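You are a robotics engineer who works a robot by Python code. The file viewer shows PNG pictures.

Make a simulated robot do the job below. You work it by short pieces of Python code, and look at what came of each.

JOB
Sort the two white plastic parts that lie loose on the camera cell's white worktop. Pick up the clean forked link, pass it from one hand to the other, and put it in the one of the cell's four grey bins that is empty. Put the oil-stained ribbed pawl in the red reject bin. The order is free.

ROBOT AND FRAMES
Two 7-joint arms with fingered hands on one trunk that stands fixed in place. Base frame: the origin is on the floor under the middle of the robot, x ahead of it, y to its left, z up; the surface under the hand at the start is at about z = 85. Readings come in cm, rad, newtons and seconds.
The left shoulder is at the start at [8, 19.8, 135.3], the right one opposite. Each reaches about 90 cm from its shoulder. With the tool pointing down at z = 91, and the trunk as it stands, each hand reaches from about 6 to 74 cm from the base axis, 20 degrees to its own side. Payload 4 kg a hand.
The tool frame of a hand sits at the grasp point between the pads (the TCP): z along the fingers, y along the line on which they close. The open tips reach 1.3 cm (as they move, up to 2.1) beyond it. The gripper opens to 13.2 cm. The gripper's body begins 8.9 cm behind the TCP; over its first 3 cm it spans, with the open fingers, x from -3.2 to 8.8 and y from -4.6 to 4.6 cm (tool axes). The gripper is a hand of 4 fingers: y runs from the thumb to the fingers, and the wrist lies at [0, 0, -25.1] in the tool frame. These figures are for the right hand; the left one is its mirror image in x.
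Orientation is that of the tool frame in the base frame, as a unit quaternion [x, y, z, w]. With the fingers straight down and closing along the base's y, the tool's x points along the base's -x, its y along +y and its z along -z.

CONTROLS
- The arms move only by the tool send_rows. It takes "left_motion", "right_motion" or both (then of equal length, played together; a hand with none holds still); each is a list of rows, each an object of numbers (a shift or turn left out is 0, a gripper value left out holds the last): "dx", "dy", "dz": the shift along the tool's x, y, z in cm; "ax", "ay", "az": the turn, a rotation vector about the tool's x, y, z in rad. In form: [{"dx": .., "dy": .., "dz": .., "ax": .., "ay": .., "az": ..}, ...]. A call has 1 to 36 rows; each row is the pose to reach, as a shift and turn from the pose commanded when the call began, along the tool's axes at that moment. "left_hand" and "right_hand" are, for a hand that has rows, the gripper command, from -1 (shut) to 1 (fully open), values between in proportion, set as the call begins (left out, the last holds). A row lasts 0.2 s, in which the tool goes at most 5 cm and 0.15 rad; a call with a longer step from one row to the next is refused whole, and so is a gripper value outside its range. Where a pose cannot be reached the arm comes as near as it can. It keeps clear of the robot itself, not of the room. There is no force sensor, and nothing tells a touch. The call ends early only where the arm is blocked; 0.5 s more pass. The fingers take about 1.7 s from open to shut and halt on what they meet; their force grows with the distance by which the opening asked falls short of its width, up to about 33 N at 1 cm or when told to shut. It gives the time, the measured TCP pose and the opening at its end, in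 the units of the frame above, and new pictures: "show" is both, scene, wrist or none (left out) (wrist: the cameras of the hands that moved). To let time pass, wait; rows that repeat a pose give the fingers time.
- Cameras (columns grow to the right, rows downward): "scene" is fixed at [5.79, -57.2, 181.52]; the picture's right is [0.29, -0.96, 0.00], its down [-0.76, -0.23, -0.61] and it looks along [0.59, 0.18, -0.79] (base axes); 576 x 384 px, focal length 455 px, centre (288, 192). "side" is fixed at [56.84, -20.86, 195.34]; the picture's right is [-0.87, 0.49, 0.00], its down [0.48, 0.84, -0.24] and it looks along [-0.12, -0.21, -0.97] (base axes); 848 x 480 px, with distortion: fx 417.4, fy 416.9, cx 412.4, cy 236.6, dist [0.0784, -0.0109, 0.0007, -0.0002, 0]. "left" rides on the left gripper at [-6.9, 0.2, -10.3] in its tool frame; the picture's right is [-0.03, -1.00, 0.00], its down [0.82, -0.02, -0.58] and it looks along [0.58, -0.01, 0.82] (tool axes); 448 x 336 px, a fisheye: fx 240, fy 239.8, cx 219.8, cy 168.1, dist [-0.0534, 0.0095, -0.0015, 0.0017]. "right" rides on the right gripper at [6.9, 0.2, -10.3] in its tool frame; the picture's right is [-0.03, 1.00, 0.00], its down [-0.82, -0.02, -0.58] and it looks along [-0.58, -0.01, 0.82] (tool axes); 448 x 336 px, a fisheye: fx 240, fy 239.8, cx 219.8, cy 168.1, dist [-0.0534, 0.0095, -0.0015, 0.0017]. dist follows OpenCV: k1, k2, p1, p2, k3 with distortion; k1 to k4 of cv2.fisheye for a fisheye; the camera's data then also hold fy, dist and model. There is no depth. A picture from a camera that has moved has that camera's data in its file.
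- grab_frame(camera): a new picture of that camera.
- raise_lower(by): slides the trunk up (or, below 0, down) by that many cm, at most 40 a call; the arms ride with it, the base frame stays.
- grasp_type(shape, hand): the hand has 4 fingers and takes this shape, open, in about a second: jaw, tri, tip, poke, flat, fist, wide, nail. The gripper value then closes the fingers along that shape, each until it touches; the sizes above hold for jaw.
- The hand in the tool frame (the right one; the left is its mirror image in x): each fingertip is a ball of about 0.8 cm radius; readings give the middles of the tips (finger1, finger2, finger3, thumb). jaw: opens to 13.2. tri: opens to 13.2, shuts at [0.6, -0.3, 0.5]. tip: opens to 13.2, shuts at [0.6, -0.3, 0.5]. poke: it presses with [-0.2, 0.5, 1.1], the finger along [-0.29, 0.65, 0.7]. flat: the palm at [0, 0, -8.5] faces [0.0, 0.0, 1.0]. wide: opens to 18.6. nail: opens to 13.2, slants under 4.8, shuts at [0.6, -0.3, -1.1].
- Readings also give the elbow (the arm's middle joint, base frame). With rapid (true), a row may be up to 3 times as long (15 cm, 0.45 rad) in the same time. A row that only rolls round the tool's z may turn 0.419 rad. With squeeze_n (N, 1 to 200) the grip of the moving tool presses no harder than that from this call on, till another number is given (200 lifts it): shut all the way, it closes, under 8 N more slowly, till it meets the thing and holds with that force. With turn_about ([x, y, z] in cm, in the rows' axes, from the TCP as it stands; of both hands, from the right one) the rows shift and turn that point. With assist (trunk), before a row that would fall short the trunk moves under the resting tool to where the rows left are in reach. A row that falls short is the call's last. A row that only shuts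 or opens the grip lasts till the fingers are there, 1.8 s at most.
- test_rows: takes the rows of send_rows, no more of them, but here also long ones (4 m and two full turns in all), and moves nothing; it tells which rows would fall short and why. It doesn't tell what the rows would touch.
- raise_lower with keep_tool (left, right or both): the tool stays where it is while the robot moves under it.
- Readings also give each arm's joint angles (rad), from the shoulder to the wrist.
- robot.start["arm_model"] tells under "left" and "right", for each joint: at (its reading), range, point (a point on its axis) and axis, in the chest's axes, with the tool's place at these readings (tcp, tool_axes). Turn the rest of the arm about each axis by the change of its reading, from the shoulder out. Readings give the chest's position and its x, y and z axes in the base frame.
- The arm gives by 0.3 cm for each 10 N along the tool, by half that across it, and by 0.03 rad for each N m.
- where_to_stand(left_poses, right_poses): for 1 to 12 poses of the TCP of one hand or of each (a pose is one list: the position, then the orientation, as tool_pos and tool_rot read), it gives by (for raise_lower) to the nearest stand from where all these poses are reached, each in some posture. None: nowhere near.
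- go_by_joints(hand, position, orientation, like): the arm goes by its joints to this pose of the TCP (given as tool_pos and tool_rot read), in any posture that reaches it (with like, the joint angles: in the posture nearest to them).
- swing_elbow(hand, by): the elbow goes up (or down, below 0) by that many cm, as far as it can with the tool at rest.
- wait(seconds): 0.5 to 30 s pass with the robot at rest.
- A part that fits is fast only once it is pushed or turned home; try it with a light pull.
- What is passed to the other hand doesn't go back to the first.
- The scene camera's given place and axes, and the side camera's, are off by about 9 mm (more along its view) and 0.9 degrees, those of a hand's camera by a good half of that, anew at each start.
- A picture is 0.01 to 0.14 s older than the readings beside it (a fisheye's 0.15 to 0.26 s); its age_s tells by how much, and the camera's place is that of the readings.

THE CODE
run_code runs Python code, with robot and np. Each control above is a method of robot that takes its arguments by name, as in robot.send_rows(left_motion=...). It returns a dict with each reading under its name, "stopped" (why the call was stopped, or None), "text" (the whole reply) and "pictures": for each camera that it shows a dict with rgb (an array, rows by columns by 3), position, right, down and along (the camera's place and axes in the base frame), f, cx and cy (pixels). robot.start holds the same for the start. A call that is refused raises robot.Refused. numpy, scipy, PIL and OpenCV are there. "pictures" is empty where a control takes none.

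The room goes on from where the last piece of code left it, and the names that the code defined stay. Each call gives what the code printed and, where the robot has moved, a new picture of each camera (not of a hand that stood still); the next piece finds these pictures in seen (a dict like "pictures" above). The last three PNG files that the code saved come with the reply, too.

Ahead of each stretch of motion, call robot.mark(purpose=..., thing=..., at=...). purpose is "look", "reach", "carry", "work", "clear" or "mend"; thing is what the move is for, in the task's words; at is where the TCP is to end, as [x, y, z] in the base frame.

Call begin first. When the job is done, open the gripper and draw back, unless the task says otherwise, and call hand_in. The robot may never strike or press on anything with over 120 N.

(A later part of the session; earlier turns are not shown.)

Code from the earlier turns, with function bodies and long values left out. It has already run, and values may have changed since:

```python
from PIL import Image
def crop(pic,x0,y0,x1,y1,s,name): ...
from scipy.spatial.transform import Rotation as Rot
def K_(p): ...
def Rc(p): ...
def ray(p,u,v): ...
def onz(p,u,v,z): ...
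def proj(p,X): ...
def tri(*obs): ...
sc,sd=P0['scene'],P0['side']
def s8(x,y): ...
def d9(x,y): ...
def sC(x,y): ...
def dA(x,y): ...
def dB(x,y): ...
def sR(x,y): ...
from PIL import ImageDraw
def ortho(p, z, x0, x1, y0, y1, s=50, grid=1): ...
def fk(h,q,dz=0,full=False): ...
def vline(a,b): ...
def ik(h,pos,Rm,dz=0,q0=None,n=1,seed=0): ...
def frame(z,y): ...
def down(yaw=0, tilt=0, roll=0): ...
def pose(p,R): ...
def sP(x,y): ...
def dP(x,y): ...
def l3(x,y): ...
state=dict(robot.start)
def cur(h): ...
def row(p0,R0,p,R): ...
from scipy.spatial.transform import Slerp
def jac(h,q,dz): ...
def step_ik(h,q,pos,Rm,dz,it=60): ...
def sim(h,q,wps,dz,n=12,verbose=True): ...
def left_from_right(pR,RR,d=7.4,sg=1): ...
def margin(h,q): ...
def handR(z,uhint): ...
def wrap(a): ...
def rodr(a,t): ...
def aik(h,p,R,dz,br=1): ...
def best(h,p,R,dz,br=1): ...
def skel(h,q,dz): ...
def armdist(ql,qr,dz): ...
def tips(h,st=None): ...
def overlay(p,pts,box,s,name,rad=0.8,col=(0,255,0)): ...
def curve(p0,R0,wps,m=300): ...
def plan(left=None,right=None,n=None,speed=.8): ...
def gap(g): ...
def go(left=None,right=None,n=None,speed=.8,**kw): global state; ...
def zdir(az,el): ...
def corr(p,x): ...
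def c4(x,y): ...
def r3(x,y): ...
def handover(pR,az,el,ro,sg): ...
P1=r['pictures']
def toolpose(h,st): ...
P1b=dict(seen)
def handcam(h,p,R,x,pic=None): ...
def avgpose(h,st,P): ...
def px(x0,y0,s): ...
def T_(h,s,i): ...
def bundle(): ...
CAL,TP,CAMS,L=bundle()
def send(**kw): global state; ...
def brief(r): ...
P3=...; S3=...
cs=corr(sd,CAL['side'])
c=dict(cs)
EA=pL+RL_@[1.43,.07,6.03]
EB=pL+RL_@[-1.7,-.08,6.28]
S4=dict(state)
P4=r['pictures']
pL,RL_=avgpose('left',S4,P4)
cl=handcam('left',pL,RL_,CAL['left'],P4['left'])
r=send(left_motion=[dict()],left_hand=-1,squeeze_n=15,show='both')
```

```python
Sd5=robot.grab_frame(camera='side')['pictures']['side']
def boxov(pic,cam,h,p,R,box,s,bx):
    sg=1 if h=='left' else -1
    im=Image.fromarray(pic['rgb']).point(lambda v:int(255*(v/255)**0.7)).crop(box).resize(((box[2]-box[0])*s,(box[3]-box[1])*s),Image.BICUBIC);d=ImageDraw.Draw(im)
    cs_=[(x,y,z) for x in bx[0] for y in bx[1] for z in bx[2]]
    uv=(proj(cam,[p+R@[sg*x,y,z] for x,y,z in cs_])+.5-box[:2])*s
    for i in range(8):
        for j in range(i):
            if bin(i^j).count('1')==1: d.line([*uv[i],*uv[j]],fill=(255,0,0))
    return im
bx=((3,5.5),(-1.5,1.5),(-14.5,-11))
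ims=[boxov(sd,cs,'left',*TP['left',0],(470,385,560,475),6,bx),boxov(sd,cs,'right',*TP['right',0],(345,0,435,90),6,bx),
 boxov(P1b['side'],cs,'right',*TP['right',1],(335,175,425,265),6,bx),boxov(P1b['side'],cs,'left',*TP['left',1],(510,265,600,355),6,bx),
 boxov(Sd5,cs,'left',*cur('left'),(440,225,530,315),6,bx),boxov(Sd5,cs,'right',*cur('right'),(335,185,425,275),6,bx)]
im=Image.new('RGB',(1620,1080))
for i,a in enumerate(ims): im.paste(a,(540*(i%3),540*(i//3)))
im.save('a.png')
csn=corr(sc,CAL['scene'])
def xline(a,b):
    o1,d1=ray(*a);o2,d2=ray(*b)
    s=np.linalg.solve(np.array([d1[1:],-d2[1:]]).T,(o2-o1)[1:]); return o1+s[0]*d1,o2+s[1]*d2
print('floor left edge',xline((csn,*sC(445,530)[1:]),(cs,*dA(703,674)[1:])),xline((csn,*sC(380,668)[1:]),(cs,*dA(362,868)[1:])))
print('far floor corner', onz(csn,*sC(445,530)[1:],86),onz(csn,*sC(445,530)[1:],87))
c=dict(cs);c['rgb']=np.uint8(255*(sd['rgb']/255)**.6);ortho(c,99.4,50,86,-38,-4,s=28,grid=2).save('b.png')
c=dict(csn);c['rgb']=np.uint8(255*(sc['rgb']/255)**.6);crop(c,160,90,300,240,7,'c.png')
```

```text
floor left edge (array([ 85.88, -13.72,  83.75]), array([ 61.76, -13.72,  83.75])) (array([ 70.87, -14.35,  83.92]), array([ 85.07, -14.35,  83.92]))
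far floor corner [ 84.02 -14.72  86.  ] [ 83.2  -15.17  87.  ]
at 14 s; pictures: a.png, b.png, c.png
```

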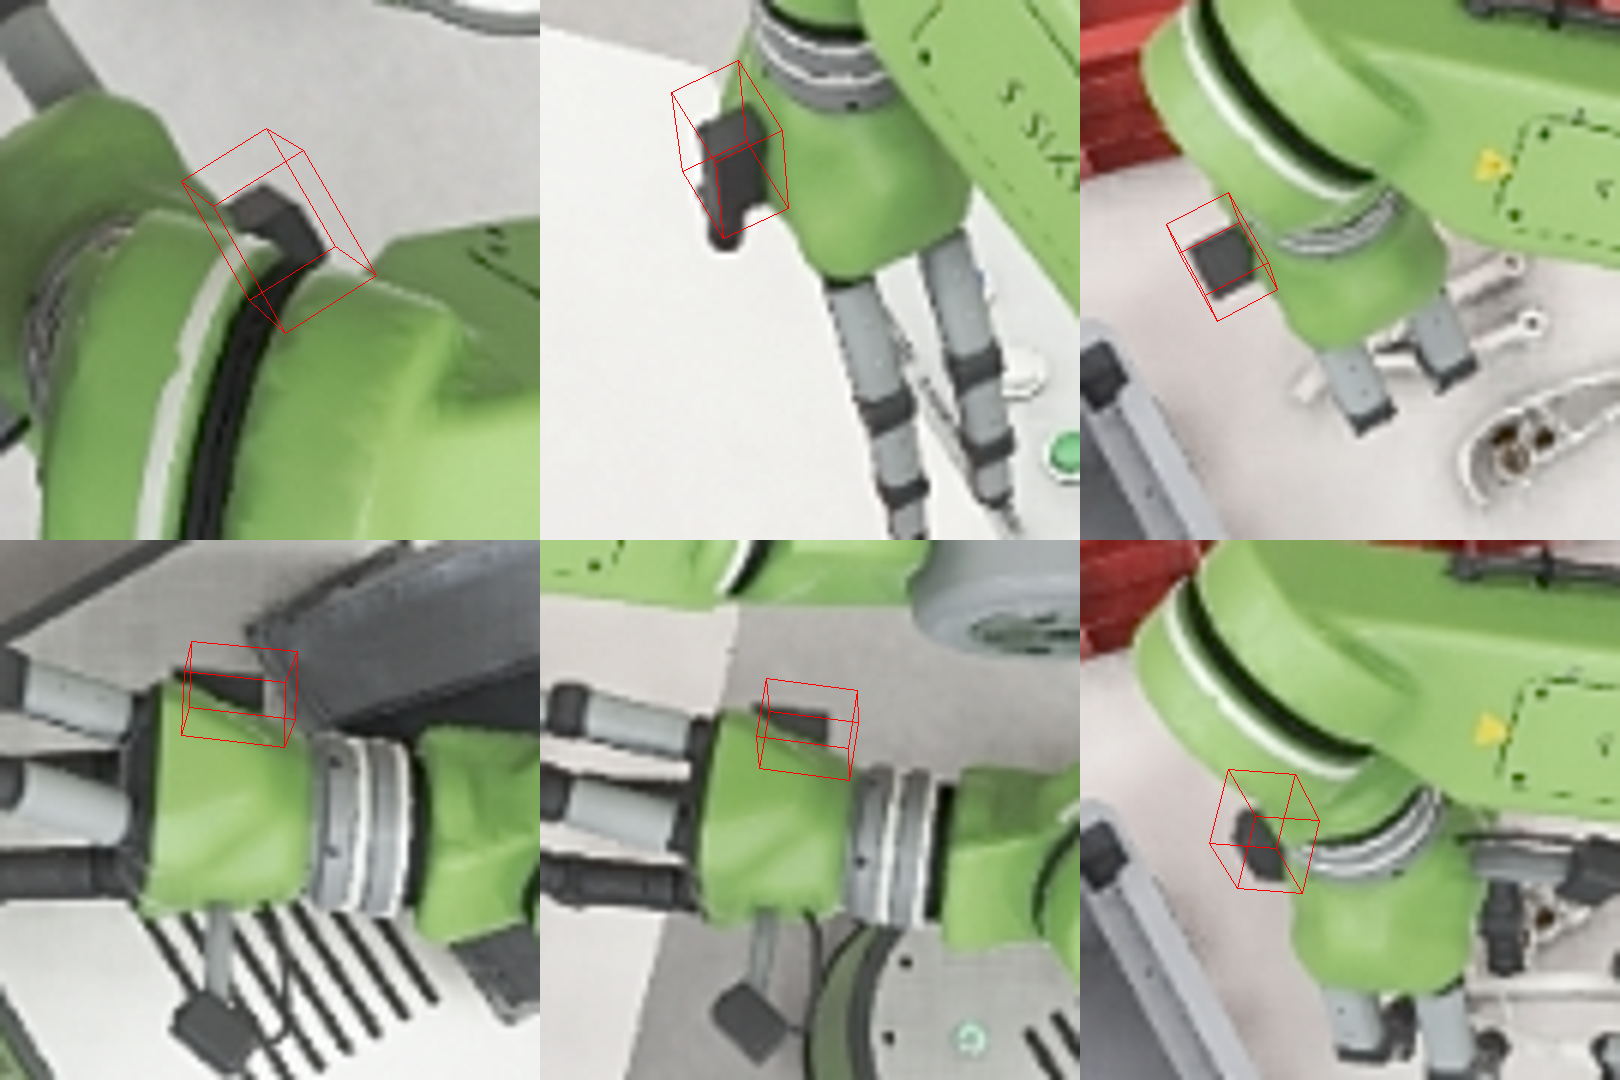

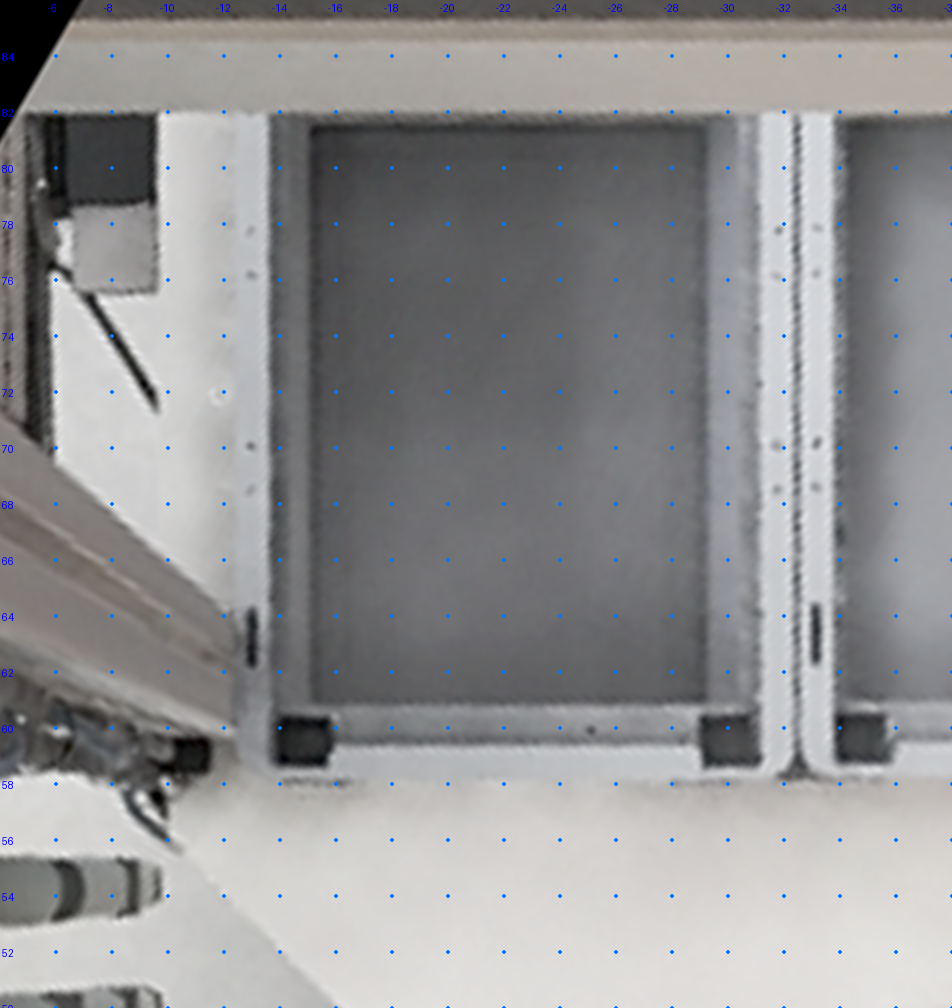

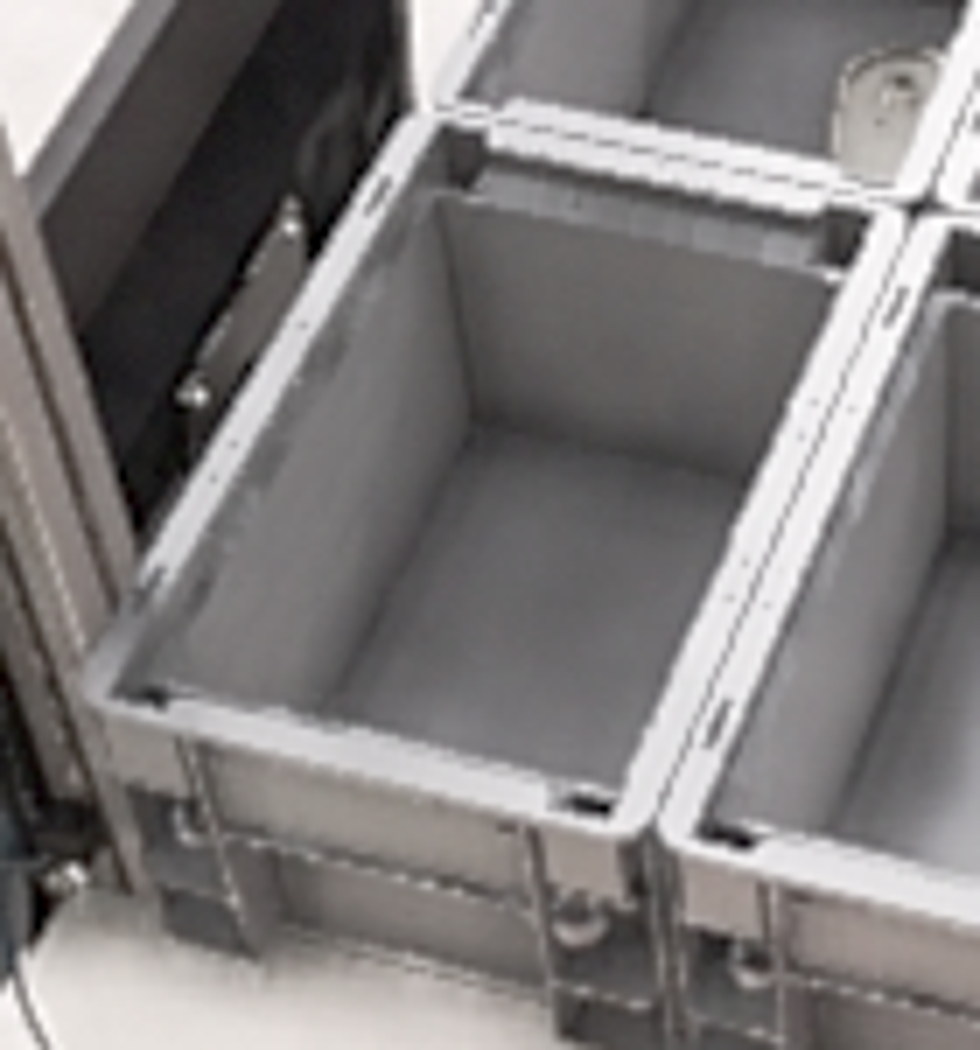

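```python
for dz,p,R in [(-2,[43.5,-43,107],down(-3,0)),(-2,[44,-43,106],down(-3,12)),(-2,[44,-43,106],down(-3,20)),(-2,[44,-44,105],down(-3,15)),(-12,[44,-43,96],down(-3,12)),(-12,[42.5,-42.4,86.5],down(-3,0)),(-12,[42.5,-42.4,92],down(-3,0)),(-9,[42.5,-42.4,86.5],down(-3,0)),(-9,[42.5,-42.4,92],down(-3,0)),
   (-12,[45,-52,104],down(-10,12)),(-9,[45,-52,104],down(-10,12)),(-9,[43,-60,104],down(-14,5)),(-9,[42,-69,104],down(-14,0)),(-9,[42,-69,87],down(-14,0)),(-12,[42,-69,87],down(-14,0))]:
    print(dz,p,R[:,2],best('right',p,R,dz))
for dz in(-6,-9,-12): print(dz,best('left',[68.3,-23,95.6],down(-8,30),dz))
c=dict(csn);c['rgb']=seen['scene']['rgb'];i1=ortho(c,86.3,35,50,-47,-38,s=60)
c=dict(cs);c['rgb']=sd['rgb'];i2=ortho(c,86.3,35,50,-47,-38,s=60)
c=dict(CAMS['right',1]);c['rgb']=P1['right']['rgb'];i3=ortho(c,86.3,35,50,-47,-38,s=60)
im=Image.new('RGB',(1620,900));[im.paste(a,(540*i,0)) for i,a in enumerate((i1,i2,i3))];im.save('a.png')
```

```text
-2 [43.5, -43, 107] [ 0.  0. -1.] (np.float64(-0.12030063640239463), array([ 0.58, -0.17,  1.78,  0.45,  1.85,  2.86, -0.25]), 0)
-2 [44, -43, 106] [ 0.21 -0.01 -0.98] (np.float64(0.07653406138872576), array([ 0.64, -0.33,  1.58,  0.95,  2.1 ,  2.72, -0.12]), 2)
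-2 [44, -43, 106] [ 0.34 -0.02 -0.94] (np.float64(0.20292193223793298), array([ 0.69, -0.39,  1.46,  1.21,  2.3 ,  2.6 , -0.02]), 5)
-2 [44, -44, 105] [ 0.26 -0.01 -0.97] (np.float64(0.15697419717463967), array([ 0.68, -0.3 ,  1.43,  1.11,  2.16,  2.71, -0.12]), 4)
-12 [44, -43, 96] [ 0.21 -0.01 -0.98] (np.float64(0.07653406138872465), array([ 0.64, -0.33,  1.58,  0.95,  2.1 ,  2.72, -0.12]), 2)
-12 [42.5, -42.4, 86.5] [ 0.  0. -1.] (np.float64(0.22476595485245765), array([ 0.58, -0.28,  1.36,  0.91,  2.05,  2.64, -0.05]), 6)
-12 [42.5, -42.4, 92] [ 0.  0. -1.] (np.float64(0.017256770843790736), array([ 0.58, -0.3 ,  1.64,  0.68,  1.96,  2.73, -0.14]), 2)
-9 [42.5, -42.4, 86.5] [ 0.  0. -1.] (np.float64(0.3413062987772373), array([ 0.58, -0.29,  1.32,  0.9 ,  2.17,  2.48,  0.07]), 9)
-9 [42.5, -42.4, 92] [ 0.  0. -1.] (np.float64(0.12896910576778975), array([ 0.58, -0.28,  1.45,  0.85,  1.96,  2.73, -0.14]), 4)
-12 [45, -52, 104] [ 0.2  -0.04 -0.98] (np.float64(0.017249808131650113), array([ 0.78,  0.14,  1.58,  0.52,  1.99,  2.85, -0.24]), 2)
-9 [45, -52, 104] [ 0.2  -0.04 -0.98] (np.float64(0.13367304786489842), array([ 0.78,  0.07,  1.52,  0.61,  2.1 ,  2.73, -0.14]), 3)
-9 [43, -60, 104] [ 0.08 -0.02 -1.  ] (np.float64(0.2274875837323087), array([ 0.88,  0.44,  1.33,  0.29,  2.11,  2.63, -0.13]), 5)
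-9 [42, -69, 104] [ 0.  0. -1.] (np.float64(0.2934147930641471), array([ 0.97,  0.95,  0.68,  0.33,  2.11,  2.55, -0.18]), 7)
-9 [42, -69, 87] [ 0.  0. -1.] (np.float64(0.4795585244100873), array([0.97, 0.86, 0.21, 0.68, 2.38, 2.17, 0.09]), 8)
-12 [42, -69, 87] [ 0.  0. -1.] (np.float64(0.5522945325538102), array([0.97, 0.85, 0.27, 0.69, 2.31, 2.29, 0.02]), 8)
-6 (np.float64(0.3763709246959449), array([-0.71,  1.17,  0.03,  0.41,  2.45,  1.38, -1.34]), 6)
-9 (np.float64(0.4459366468809205), array([-0.71,  1.15,  0.04,  0.52,  2.42,  1.51, -1.42]), 6)
-12 (np.float64(0.4746904949942654), array([-0.71,  1.15,  0.09,  0.53,  2.39,  1.59, -1.47]), 6)
at 14 s; pictures: a.png
```

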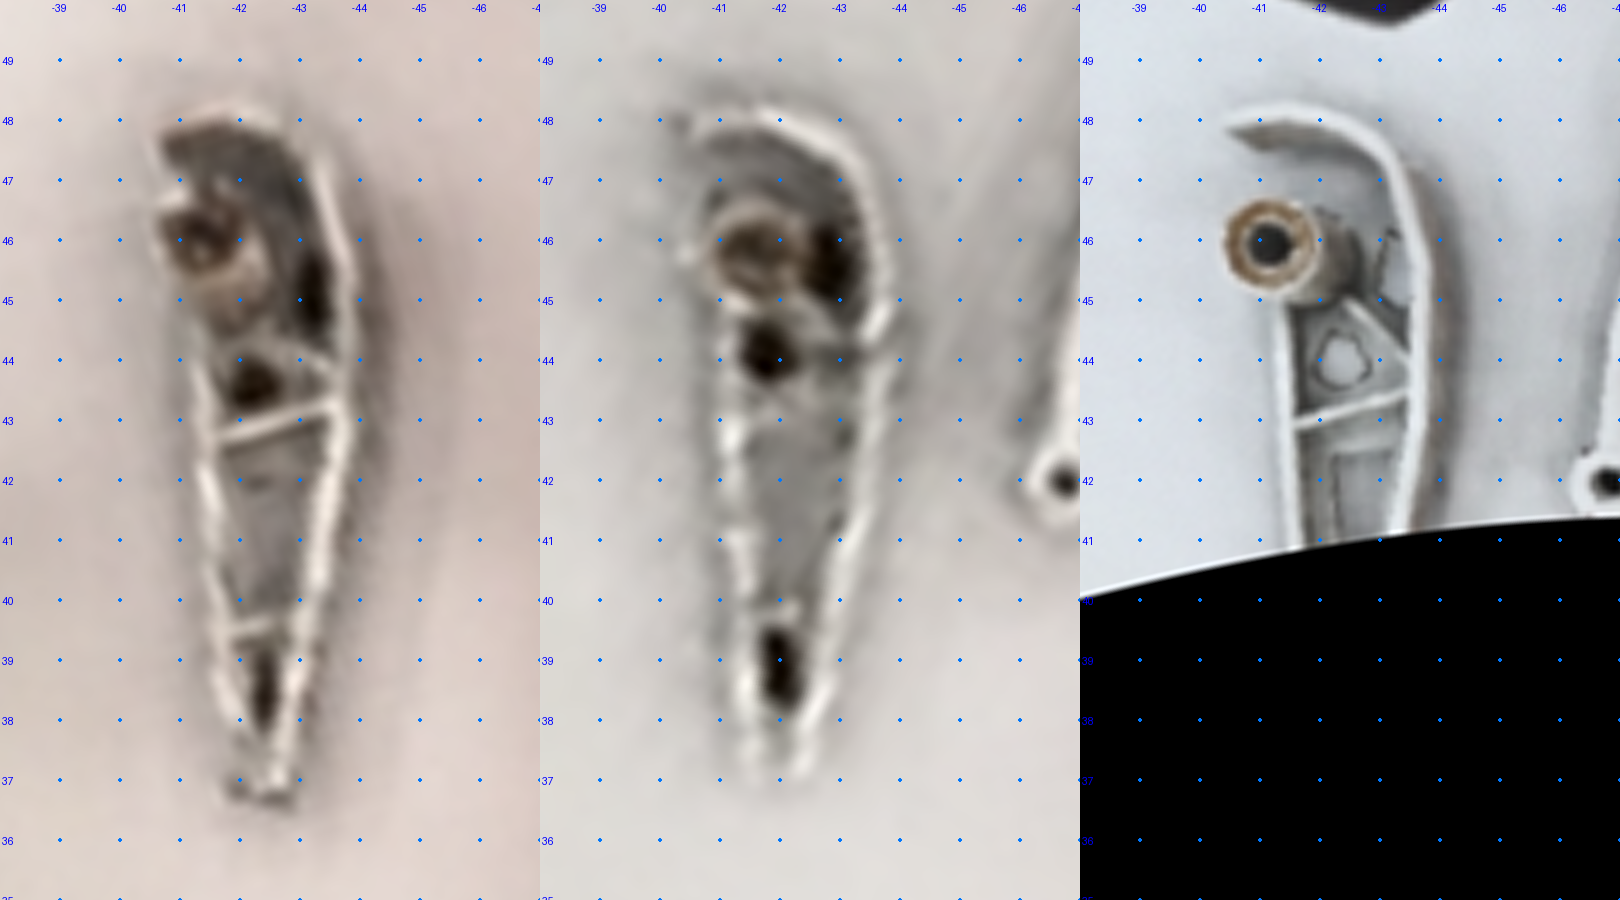

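```python
p0,R0=cur('right')
wr=[(p0-3*R0[:,2],R0),([45.5,-44.5,103.5],down(-5,15))]
rows,poses=plan(None,wr,speed=.85);t=robot.test_rows(**rows)['text'];print(len(rows['right_motion']),t)
if t.startswith('every row'):
    robot.mark(purpose="clear",thing="clean forked link",at=[45.5,-44.5,103.5])
    r=send(right_motion=[dict()],right_hand=gap(5));brief(r)
    r=send(**rows,show='both');brief(r)
    crop(robot.grab_frame(camera='left')['pictures']['left'],120,60,320,240,5,'a.png')
    crop(robot.grab_frame(camera='side')['pictures']['side'],360,215,500,300,9,'b.png')
```

```text
8 every row is in reach
right fingertips at the last pose, as now bent (base frame): [[44.1, -42.2, 102.6], [47.5, -43.6, 103.5], [47.3, -45.4, 103.5], [43.8, -45.8, 102.6]]
t 15.6 stopped None
left [44.15, -34.06, 97.51] [-0.261, 0.737, -0.536, 0.319] gap 1.14 [[-1.8, 0.99, 0.41], [1.78, 1.13, 0.39], [1.81, -1.22, 0.54], [-1.81, -1.3, 0.49]] [-1.147, 0.058, 0.346, 1.3, 2.066, 0.663, 0.559]
right [49.94, -39.06, 96.89] [0.323, 0.934, 0.134, -0.068] gap 5.14 [[1.75, 3.55, 0.48], [-1.77, 3.2, 0.49], [-1.82, -3.14, 0.43], [1.76, -3.32, 0.51]] [0.552, 0.159, 1.192, 0.476, 2.258, 2.686, 0.634]
chest [0.24, -0.24, 133.38]
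t 18.2 stopped None
left [44.11, -34.04, 97.49] [-0.261, 0.736, -0.537, 0.319] gap 1.11 [[-1.8, 0.99, 0.41], [1.78, 1.13, 0.39], [1.81, -1.22, 0.54], [-1.81, -1.3, 0.49]] [-1.147, 0.044, 0.38, 1.279, 2.066, 0.663, 0.559]
right [45.56, -44.39, 103.39] [0.044, 0.99, -0.006, 0.13] gap 5.08 [[1.84, 3.4, 0.52], [-1.77, 3.2, 0.49], [-1.82, -3.14, 0.43], [1.76, -3.32, 0.51]] [0.656, -0.335, 1.517, 0.96, 2.327, 2.471, 0.108]
chest [0.22, -0.13, 133.4]
at 18 s; pictures: scene, right, side, a.png, b.png
```

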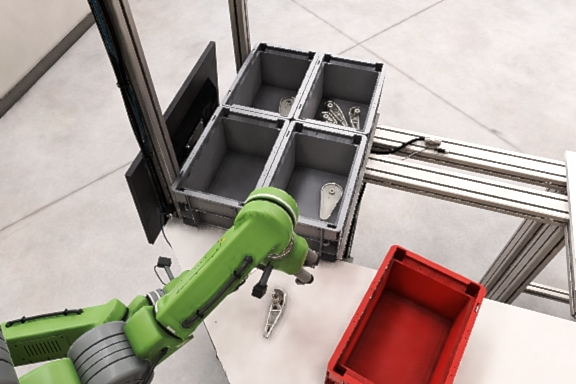

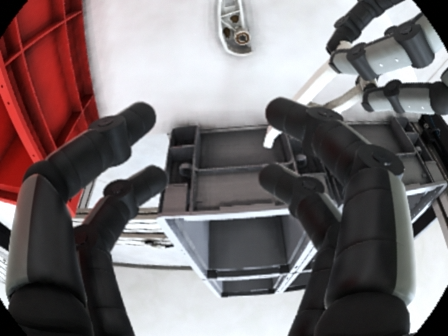

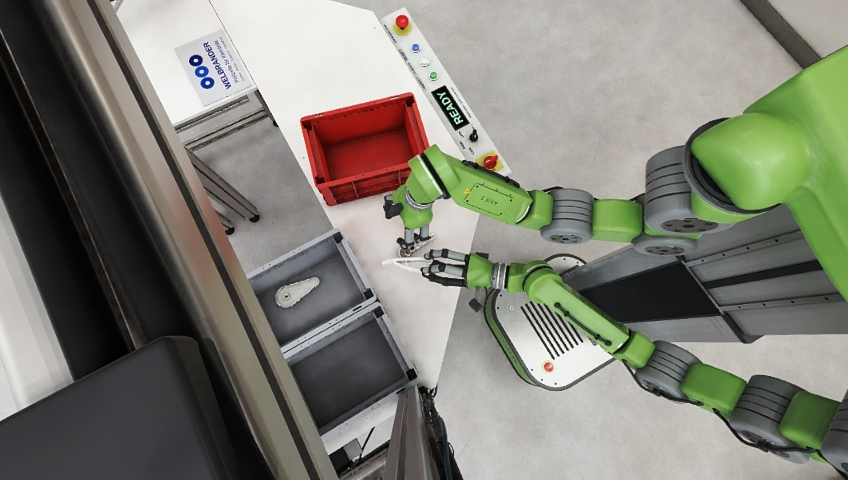

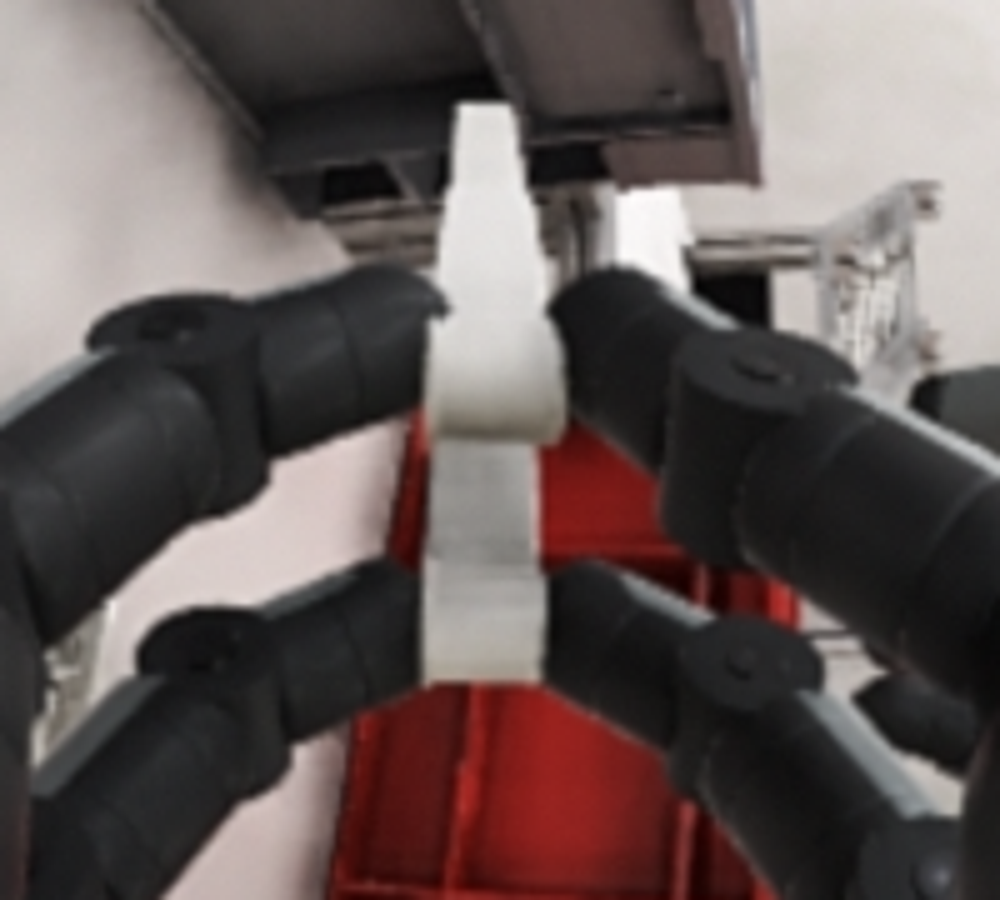

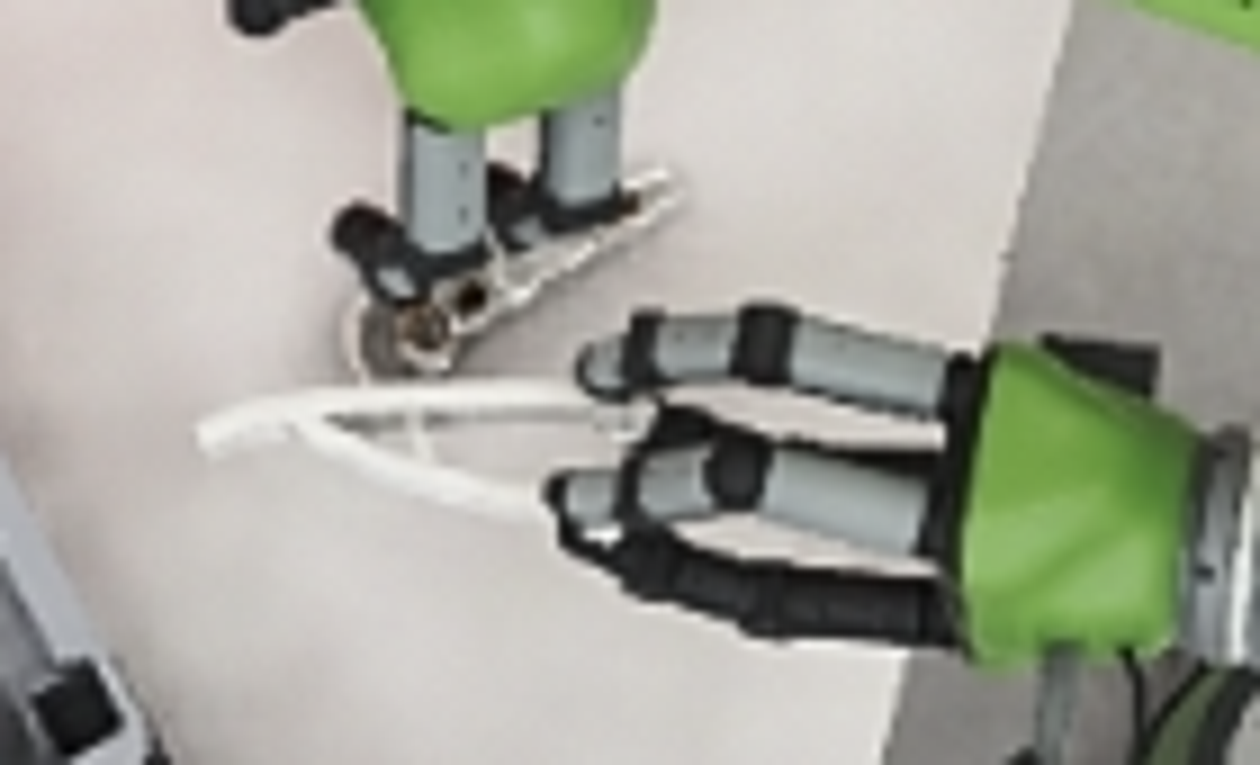

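```python
pL,RL_=avgpose('left',state,{'left':robot.grab_frame(camera='left')['pictures']['left']})
cl=handcam('left',pL,RL_,CAL['left'],P3['left'])
X,e=tri((cl,*px(120,60,5)(483,104)),(cs,*px(360,215,9)(207,445)));TIP=RL_.T@(X-pL);print('tip in L',TIP,e)
def handpts(sg=1,g=5.3):
    P=[]
    for x in(-2.7,2.7):
        for y in(-1,1): P+=[(x,y*2.5,1.2),(x,y*4,-2),(x,y*g,-4.7),(x*3.3/2.7,y*4.6,-8.5),(x*3.3/2.7,y*4.6,-11)]
    for y in(-1,1): P+=[(5.3,y,-10.3),(5.3,y,-13.8),(-8.8,y*1.5,-9),(-8.8,y*1.5,-12)]
    for t in np.linspace(0,6.28,8):
        for z,r_ in((-15,3.3),(-20,4.5),(-25,6)): P.append((r_*np.cos(t),r_*np.sin(t),z))
    P=np.array(P);P[:,0]*=sg;return P
LINK=np.array([TIP+[.7,0,0],TIP,TIP*.5+[1.5,0,0],[2,0,0]])
def boxd(P,lo,hi): return np.linalg.norm(np.maximum(0,np.maximum(np.array(lo)-P,P-np.array(hi))),axis=1).min()
OBS={'post':([57.5,-11.3,80],[66,-5,200]),'near':([58.3,-52.5,80],[59.6,-12.3,99.7]),'ledge':([58.3,-52.5,80],[61,-12.3,98.3]),'lwall':([58.3,-14.2,80],[88,-12.3,99.7]),'mid':([58.3,-34,80],[88,-30.8,99.7]),'floor':([0,-99,0],[99,0,85.4])}
def clear(p,R,link=True):
    H=p+handpts()@R.T;K=p+LINK@R.T
    return {k:(round(boxd(H,*b),1),round(boxd(K,*b),1)) for k,b in OBS.items()}
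RP=down(-8,30);PP=np.array([68.3,-23,95.7])
p0,R0=cur('left');S_=Slerp([0,1],Rot.from_matrix([R0,RP]))
wl=[([46,-28.5,103],S_(.2).as_matrix()),([54,-24.5,110.5],S_(.62).as_matrix()),([63,-23.3,111],S_(.95).as_matrix()),([67,-23,107],RP)]
rows,poses=plan(wl,None,speed=.8);print(len(rows['left_motion']),robot.test_rows(**rows)['text'])
pr,Rr=cur('right');HR=pr+handpts(-1)@Rr.T
for p,R in poses['left']:
    A=np.r_[p+handpts()@R.T,p+LINK@R.T];b=best('left',p,R,-2)
    print(p,'tip',p+R@TIP,min(((min(v),k) for k,v in clear(p,R).items())),'post',clear(p,R)['post'][0],'R',np.linalg.norm(A[:,None]-HR[None],axis=2).min().round(1),b[0].round(2),armdist(b[1],np.array(state['right_joint angles']),-2).round())
print(clear(PP,RP),PP+RP@TIP)
print(clear(np.array([67,-23,100]),RP))
```

```text
tip in L [-1.41  0.12 11.19] [0.11, 0.11]
14 every row is in reach
left fingertips at the last pose, as now bent (base frame): [[68.8, -22.4, 107.7], [65.8, -21.8, 105.9], [65.5, -24.1, 105.8], [68.6, -24.6, 107.6]]
[ 44.37 -32.78  98.64] tip [ 53.59 -38.7   95.99] (np.float64(4.7), 'ledge') post 16.7 R 5.6 0.74 16.0
[ 45.05 -30.39 100.86] tip [ 54.07 -36.28  97.51] (np.float64(4.2), 'ledge') post 14.7 R 6.8 0.52 16.0
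[ 46.  -28.5 103. ] tip [ 54.78 -34.25  98.9 ] (np.float64(3.5), 'mid') post 12.8 R 7.8 0.37 18.0
[ 47.25 -27.29 105.04] tip [ 55.8  -32.83 100.2 ] (np.float64(2.6), 'mid') post 11.1 R 8.9 0.36 19.0
[ 48.81 -26.3  107.08] tip [ 57.12 -31.53 101.53] (np.float64(2.2), 'mid') post 9.3 R 9.4 0.37 20.0
[ 50.56 -25.52 108.81] tip [ 58.63 -30.36 102.6 ] (np.float64(2.6), 'mid') post 7.6 R 10.3 0.42 22.0
[ 52.36 -24.92 110.  ] tip [ 60.2  -29.3  103.17] (np.float64(3.1), 'near') post 6.5 R 11.4 0.48 23.0
[ 54.1  -24.48 110.51] tip [ 61.71 -28.32 103.13] (np.float64(3.4), 'near') post 5.9 R 12.1 0.54 24.0
[ 55.88 -24.14 110.69] tip [ 63.27 -27.38 102.82] (np.float64(4.1), 'near') post 6.2 R 12.6 0.59 24.0
[ 57.86 -23.85 110.84] tip [ 65.05 -26.43 102.55] (np.float64(5.0), 'mid') post 5.6 R 13.4 0.62 25.0
[ 60.23 -23.57 110.95] tip [ 67.23 -25.46 102.32] (np.float64(5.8), 'mid') post 5.8 R 14.5 0.65 25.0
[ 63.59 -23.25 110.85] tip [ 70.43 -24.44 101.96] (np.float64(5.8), 'post') post 5.8 R 15.2 0.63 26.0
[ 65.95 -23.07 108.37] tip [ 72.74 -24.01  99.42] (np.float64(4.6), 'post') post 4.6 R 15.6 0.57 27.0
[ 67. -23. 107.] tip [ 73.77 -23.83  98.02] (np.float64(4.4), 'post') post 4.4 R 16.0 0.53 27.0
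{'post': (np.float64(4.3), np.float64(11.5)), 'near': (np.float64(2.0), np.float64(7.0)), 'ledge': (np.float64(1.9), np.float64(5.6)), 'lwall': (np.float64(2.9), np.float64(8.6)), 'mid': (np.float64(2.9), np.float64(7.0)), 'floor': (np.float64(7.9), np.float64(1.0))} [ 75.07 -23.83  86.72]
{'post': (np.float64(4.4), np.float64(11.5)), 'near': (np.float64(3.6), np.float64(5.7)), 'ledge': (np.float64(3.0), np.float64(4.3)), 'lwall': (np.float64(4.2), np.float64(8.6)), 'mid': (np.float64(4.4), np.float64(7.0)), 'floor': (np.float64(12.2), np.float64(5.3))}
at 18 s; pictures: scene, side
```

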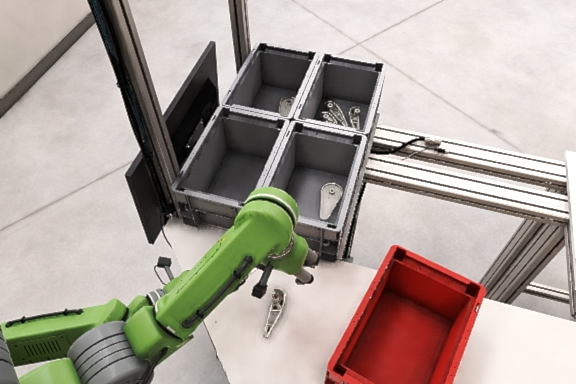

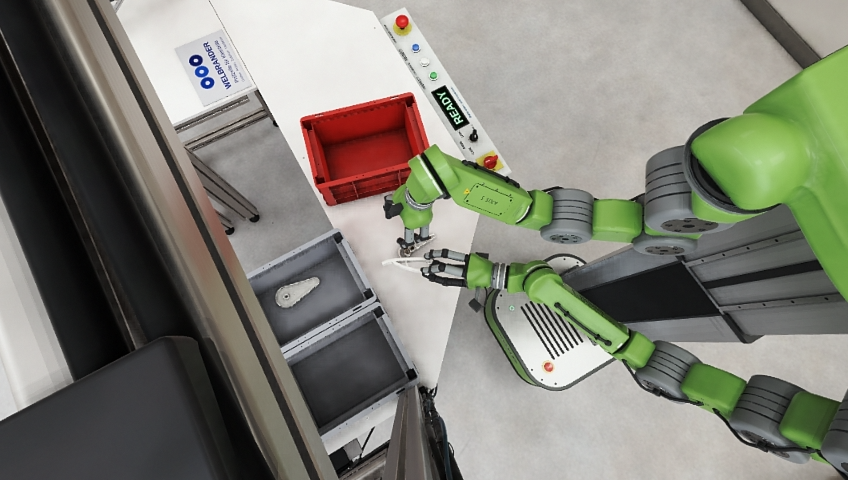

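```python
wl=[([45.2,-29,104],S_(.2).as_matrix()),([53,-25.3,112],S_(.62).as_matrix()),([63,-23.7,111.5],S_(.95).as_matrix()),([68.2,-23.1,104],RP)]
rows,poses=plan(wl,None,speed=.75);t=robot.test_rows(**rows)['text'];print(len(rows['left_motion']),t)
m=min(min(min(v) for v in clear(p,R).values()) for p,R in poses['left']);print('min clearance',m)
if t.startswith('every row') and m>3:
    robot.mark(purpose="carry",thing="clean forked link",at=[68.2,-23.1,96])
    r=send(**rows,show='both');brief(r);S6=dict(state);P6=r['pictures']
    crop(P6['left'],0,0,448,336,2.5,'a.png')
    crop(robot.grab_frame(camera='side')['pictures']['side'],260,270,540,480,4.5,'b.png')
    crop(P6['scene'],60,0,340,260,4,'c.png')
```

```text
15 every row is in reach
left fingertips at the last pose, as now bent (base frame): [[70.1, -22.5, 104.7], [67.0, -21.9, 102.9], [66.7, -24.2, 102.8], [69.8, -24.7, 104.6]]
min clearance 4.0
t 22.1 stopped None
left [68.16, -23.25, 104.05] [0.068, 0.963, -0.019, 0.26] gap 1.13 [[-1.89, 1.13, 0.36], [1.78, 1.13, 0.39], [1.81, -1.22, 0.54], [-1.81, -1.3, 0.49]] [-0.712, 1.058, 0.312, 0.342, 2.417, 1.503, -1.414]
right [45.58, -44.18, 103.48] [0.044, 0.991, -0.005, 0.13] gap 5.08 [[1.84, 3.4, 0.52], [-1.77, 3.2, 0.49], [-1.82, -3.14, 0.43], [1.76, -3.32, 0.51]] [0.656, -0.34, 1.52, 0.963, 2.327, 2.473, 0.108]
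chest [0.24, -0.22, 133.4]
at 22 s; pictures: scene, left, side, a.png, b.png, c.png
```

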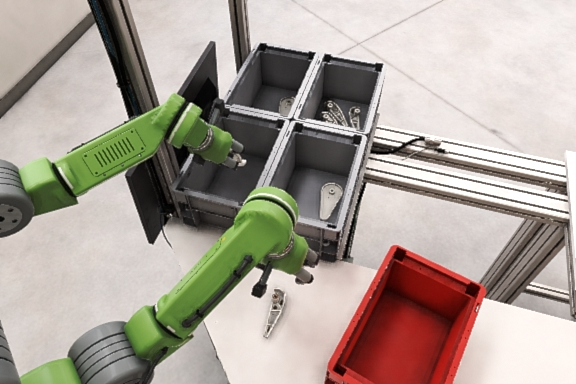

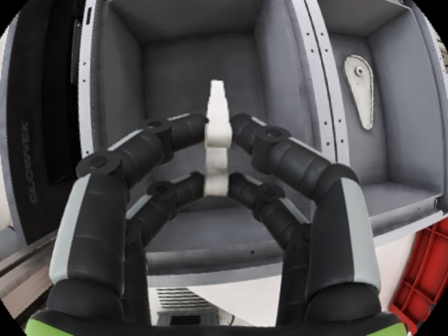

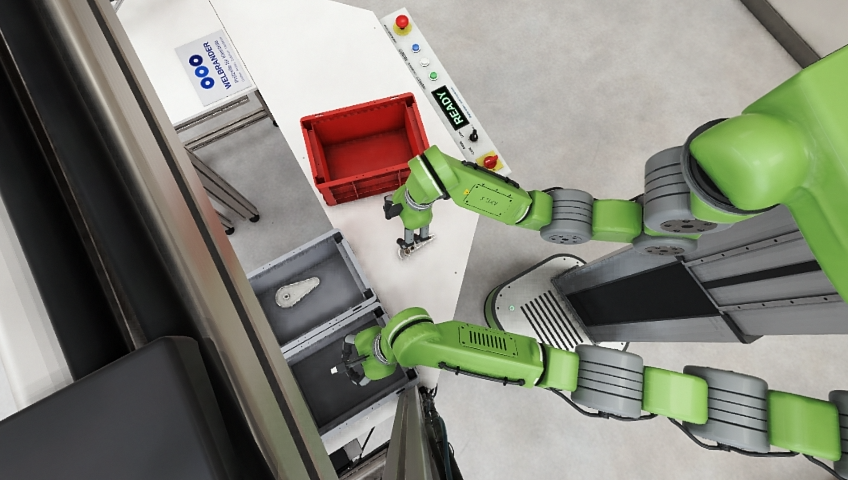

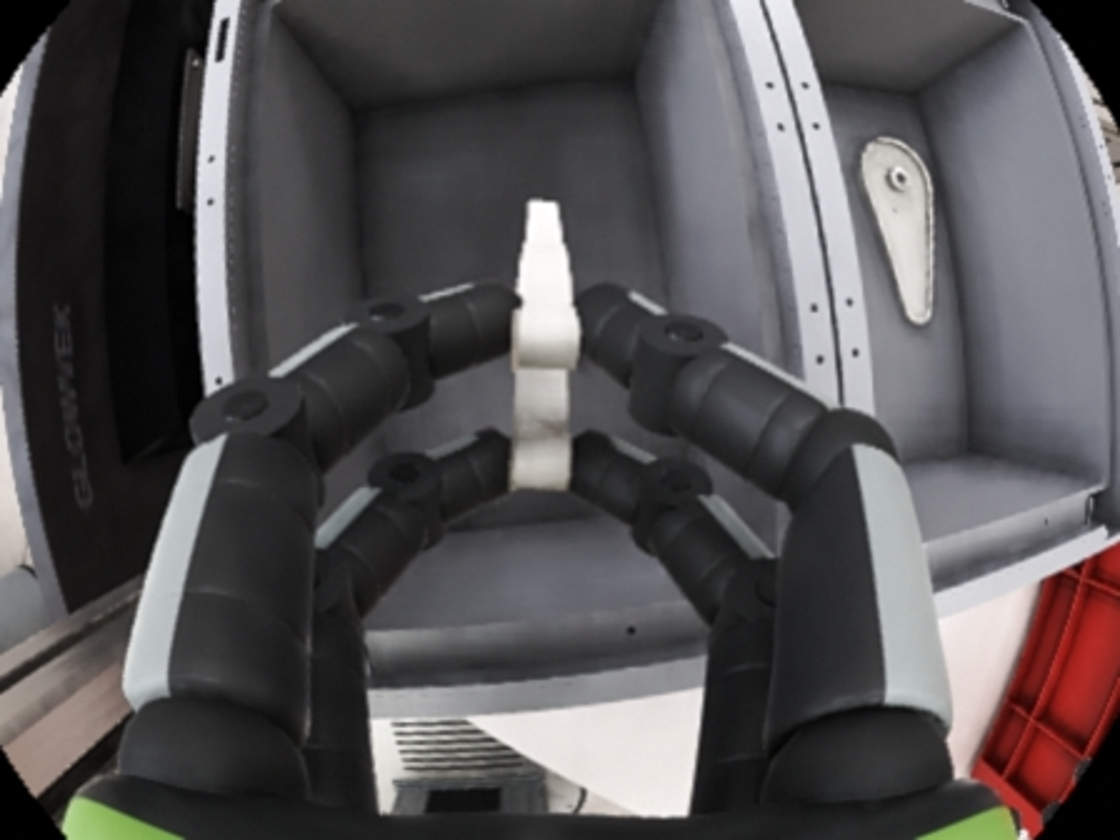

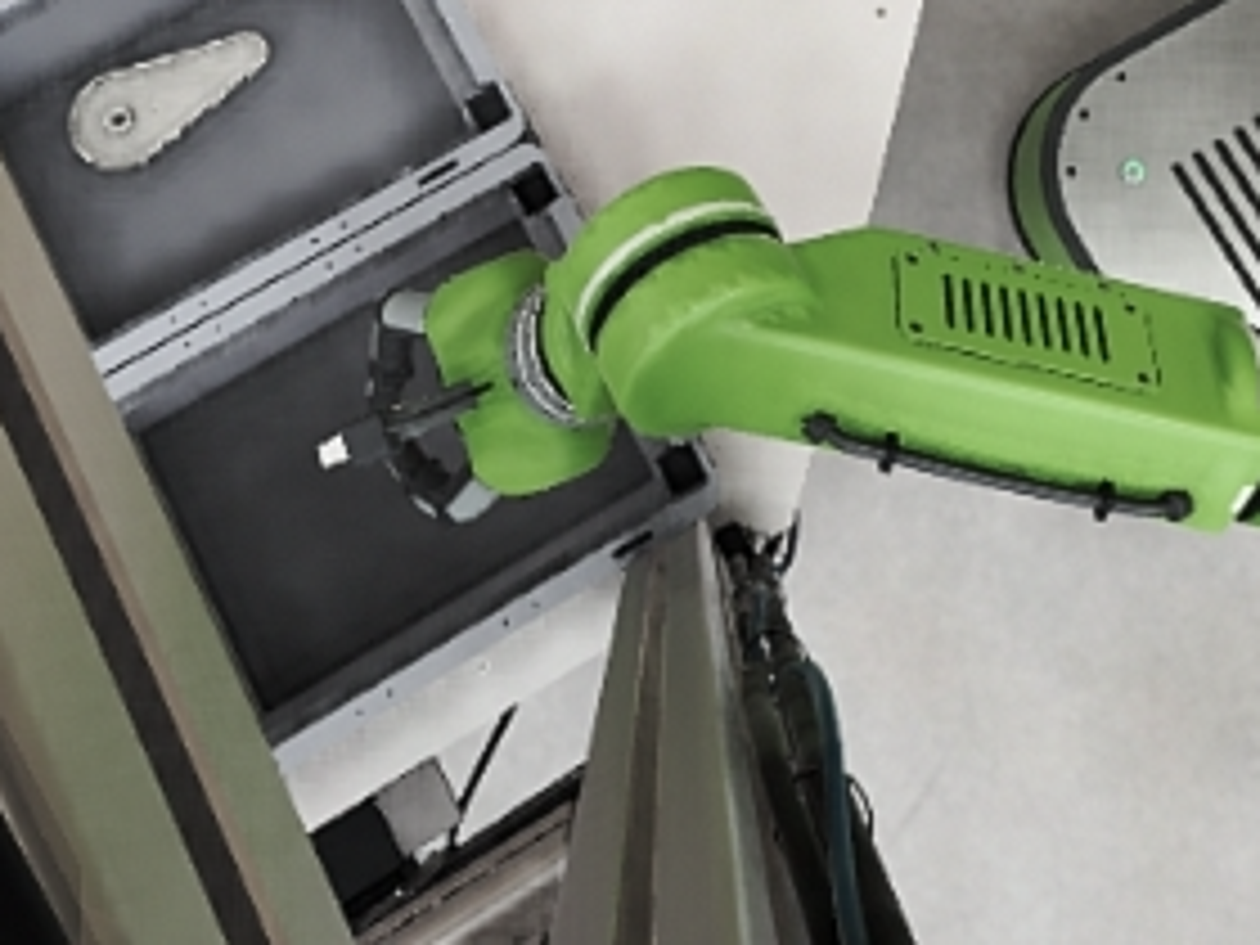

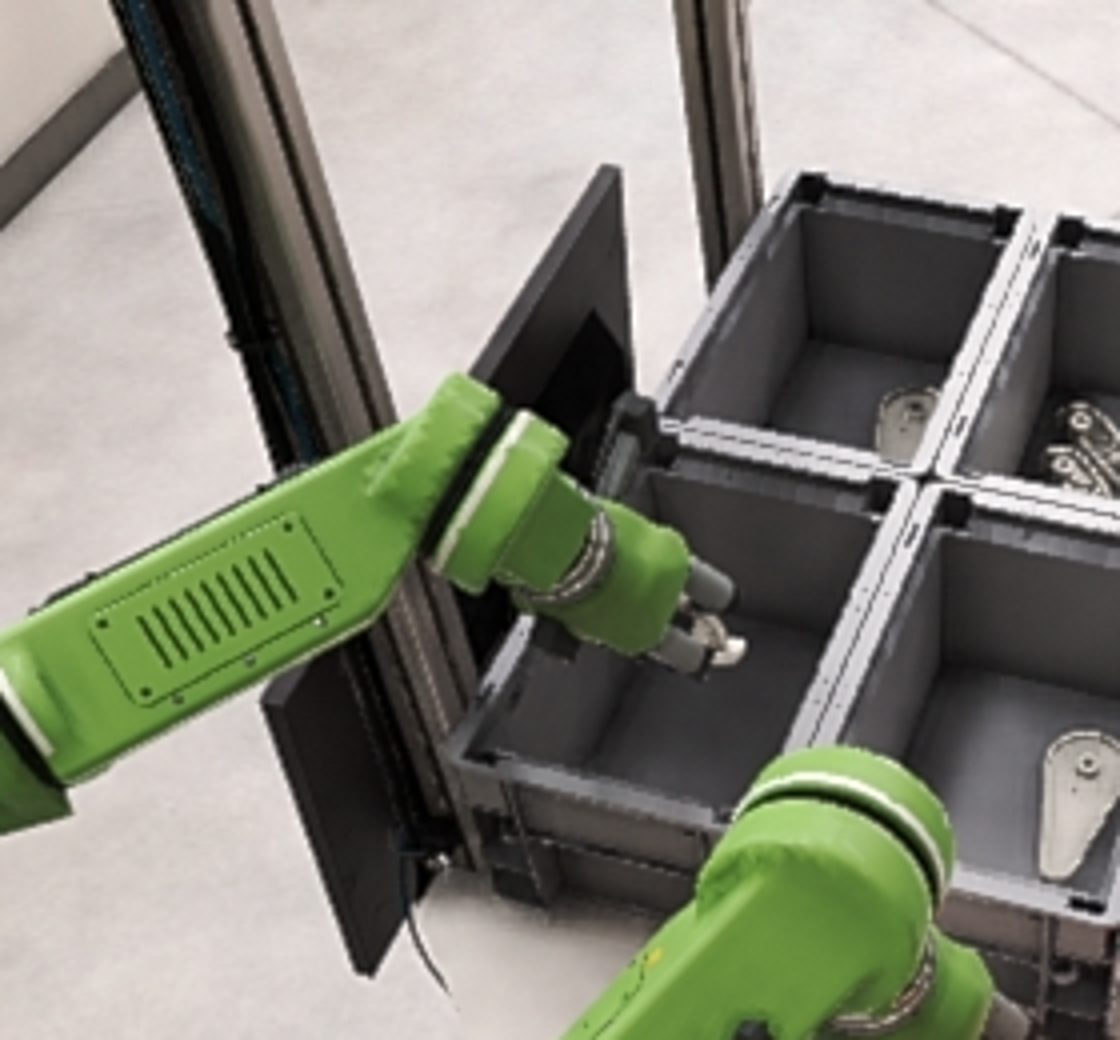

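```python
pL,RL_=avgpose('left',S6,P6);cl=handcam('left',pL,RL_,CAL['left'],P6['left']);f25=px(0,0,2.5);d45=px(260,270,4.5)
for k,(a,b) in {'rim dot1':((820,359),(354,252)),'rim dot2':((814,308),(329,266)),'rim dot3':((770,85),(189,342)),'left rim dot':((211,202),(389,693)),'hole':((899,178),(119,119))}.items():
    print(k,*tri((cl,*f25(*a)),(cs,*d45(*b))))
print('ledge dot',*tri((cl,*f25(631,630)),(cs,*dA(631,489)[1:])))
print('far left floor',*tri((cl,*f25(357,110)),(csn,*px(160,90,7)(470,422))))
print('near floor edge',onz(cl,*f25(540,520),85.4),'rim inner/outer',onz(cl,*f25(540,679),99.6),onz(cl,*f25(540,712),99.6))
print(pL,clear(pL-[0,0,8.3],RL_),pL-[0,0,8.3]+RL_@TIP)
```

```text
rim dot1 [ 68.5  -31.58 100.3 ] [0.14, 0.14]
rim dot2 [ 69.97 -31.66 100.05] [0.06, 0.06]
rim dot3 [ 77.57 -31.86  99.6 ] [0.02, 0.02]
left rim dot [ 76.18 -12.99  99.2 ] [0.04, 0.04]
hole [ 78.67 -46.58  86.22] [0.05, 0.05]
ledge dot [ 59.89 -25.26  97.9 ] [0.05, 0.05]
far left floor [ 85.82 -14.1   84.48] [0.26, 0.26]
near floor edge [ 61.03 -22.33  85.4 ] rim inner/outer [ 59.35 -22.12  99.6 ] [ 58.04 -21.96  99.6 ]
[ 68.16 -23.23 104.08] {'post': (np.float64(4.5), np.float64(11.7)), 'near': (np.float64(2.0), np.float64(6.8)), 'ledge': (np.float64(1.8), np.float64(5.4)), 'lwall': (np.float64(3.1), np.float64(8.8)), 'mid': (np.float64(2.8), np.float64(6.7)), 'floor': (np.float64(8.0), np.float64(1.1))} [ 74.95 -24.1   86.82]
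at 22 s; pictures: none, as the robot has not moved
```

```python
r=robot.raise_lower(by=-8.4);state={**state,**r};brief(r)
P7={k:robot.grab_frame(camera=k)['pictures'][k] for k in('left','scene','side','right')};S7=dict(state)
crop(P7['left'],0,0,448,336,2.5,'a.png');crop(P7['scene'],130,90,300,260,6,'b.png')
pL,RL_=avgpose('left',S7,P7);print(pL,clear(pL,RL_),pL+RL_@TIP)
```

```text
t 23.6 stopped None
left [68.08, -23.14, 95.91] [0.068, 0.963, -0.019, 0.26] gap 1.13 [[-1.89, 1.13, 0.36], [1.78, 1.13, 0.39], [1.81, -1.22, 0.54], [-1.81, -1.3, 0.49]] [-0.712, 1.056, 0.309, 0.347, 2.417, 1.503, -1.414]
right [45.54, -44.36, 95.16] [0.045, 0.99, -0.005, 0.13] gap 5.08 [[1.84, 3.4, 0.52], [-1.77, 3.2, 0.49], [-1.82, -3.14, 0.43], [1.76, -3.32, 0.51]] [0.658, -0.33, 1.492, 0.991, 2.314, 2.489, 0.096]
chest [0.32, -0.12, 125.19]
[ 68.14 -23.27  95.9 ] {'post': (np.float64(4.5), np.float64(11.7)), 'near': (np.float64(2.1), np.float64(6.8)), 'ledge': (np.float64(1.8), np.float64(5.4)), 'lwall': (np.float64(3.1), np.float64(8.8)), 'mid': (np.float64(2.8), np.float64(6.7)), 'floor': (np.float64(8.1), np.float64(1.2))} [ 74.94 -24.14  86.95]
at 24 s; pictures: scene, right, left, side, a.png, b.png
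```

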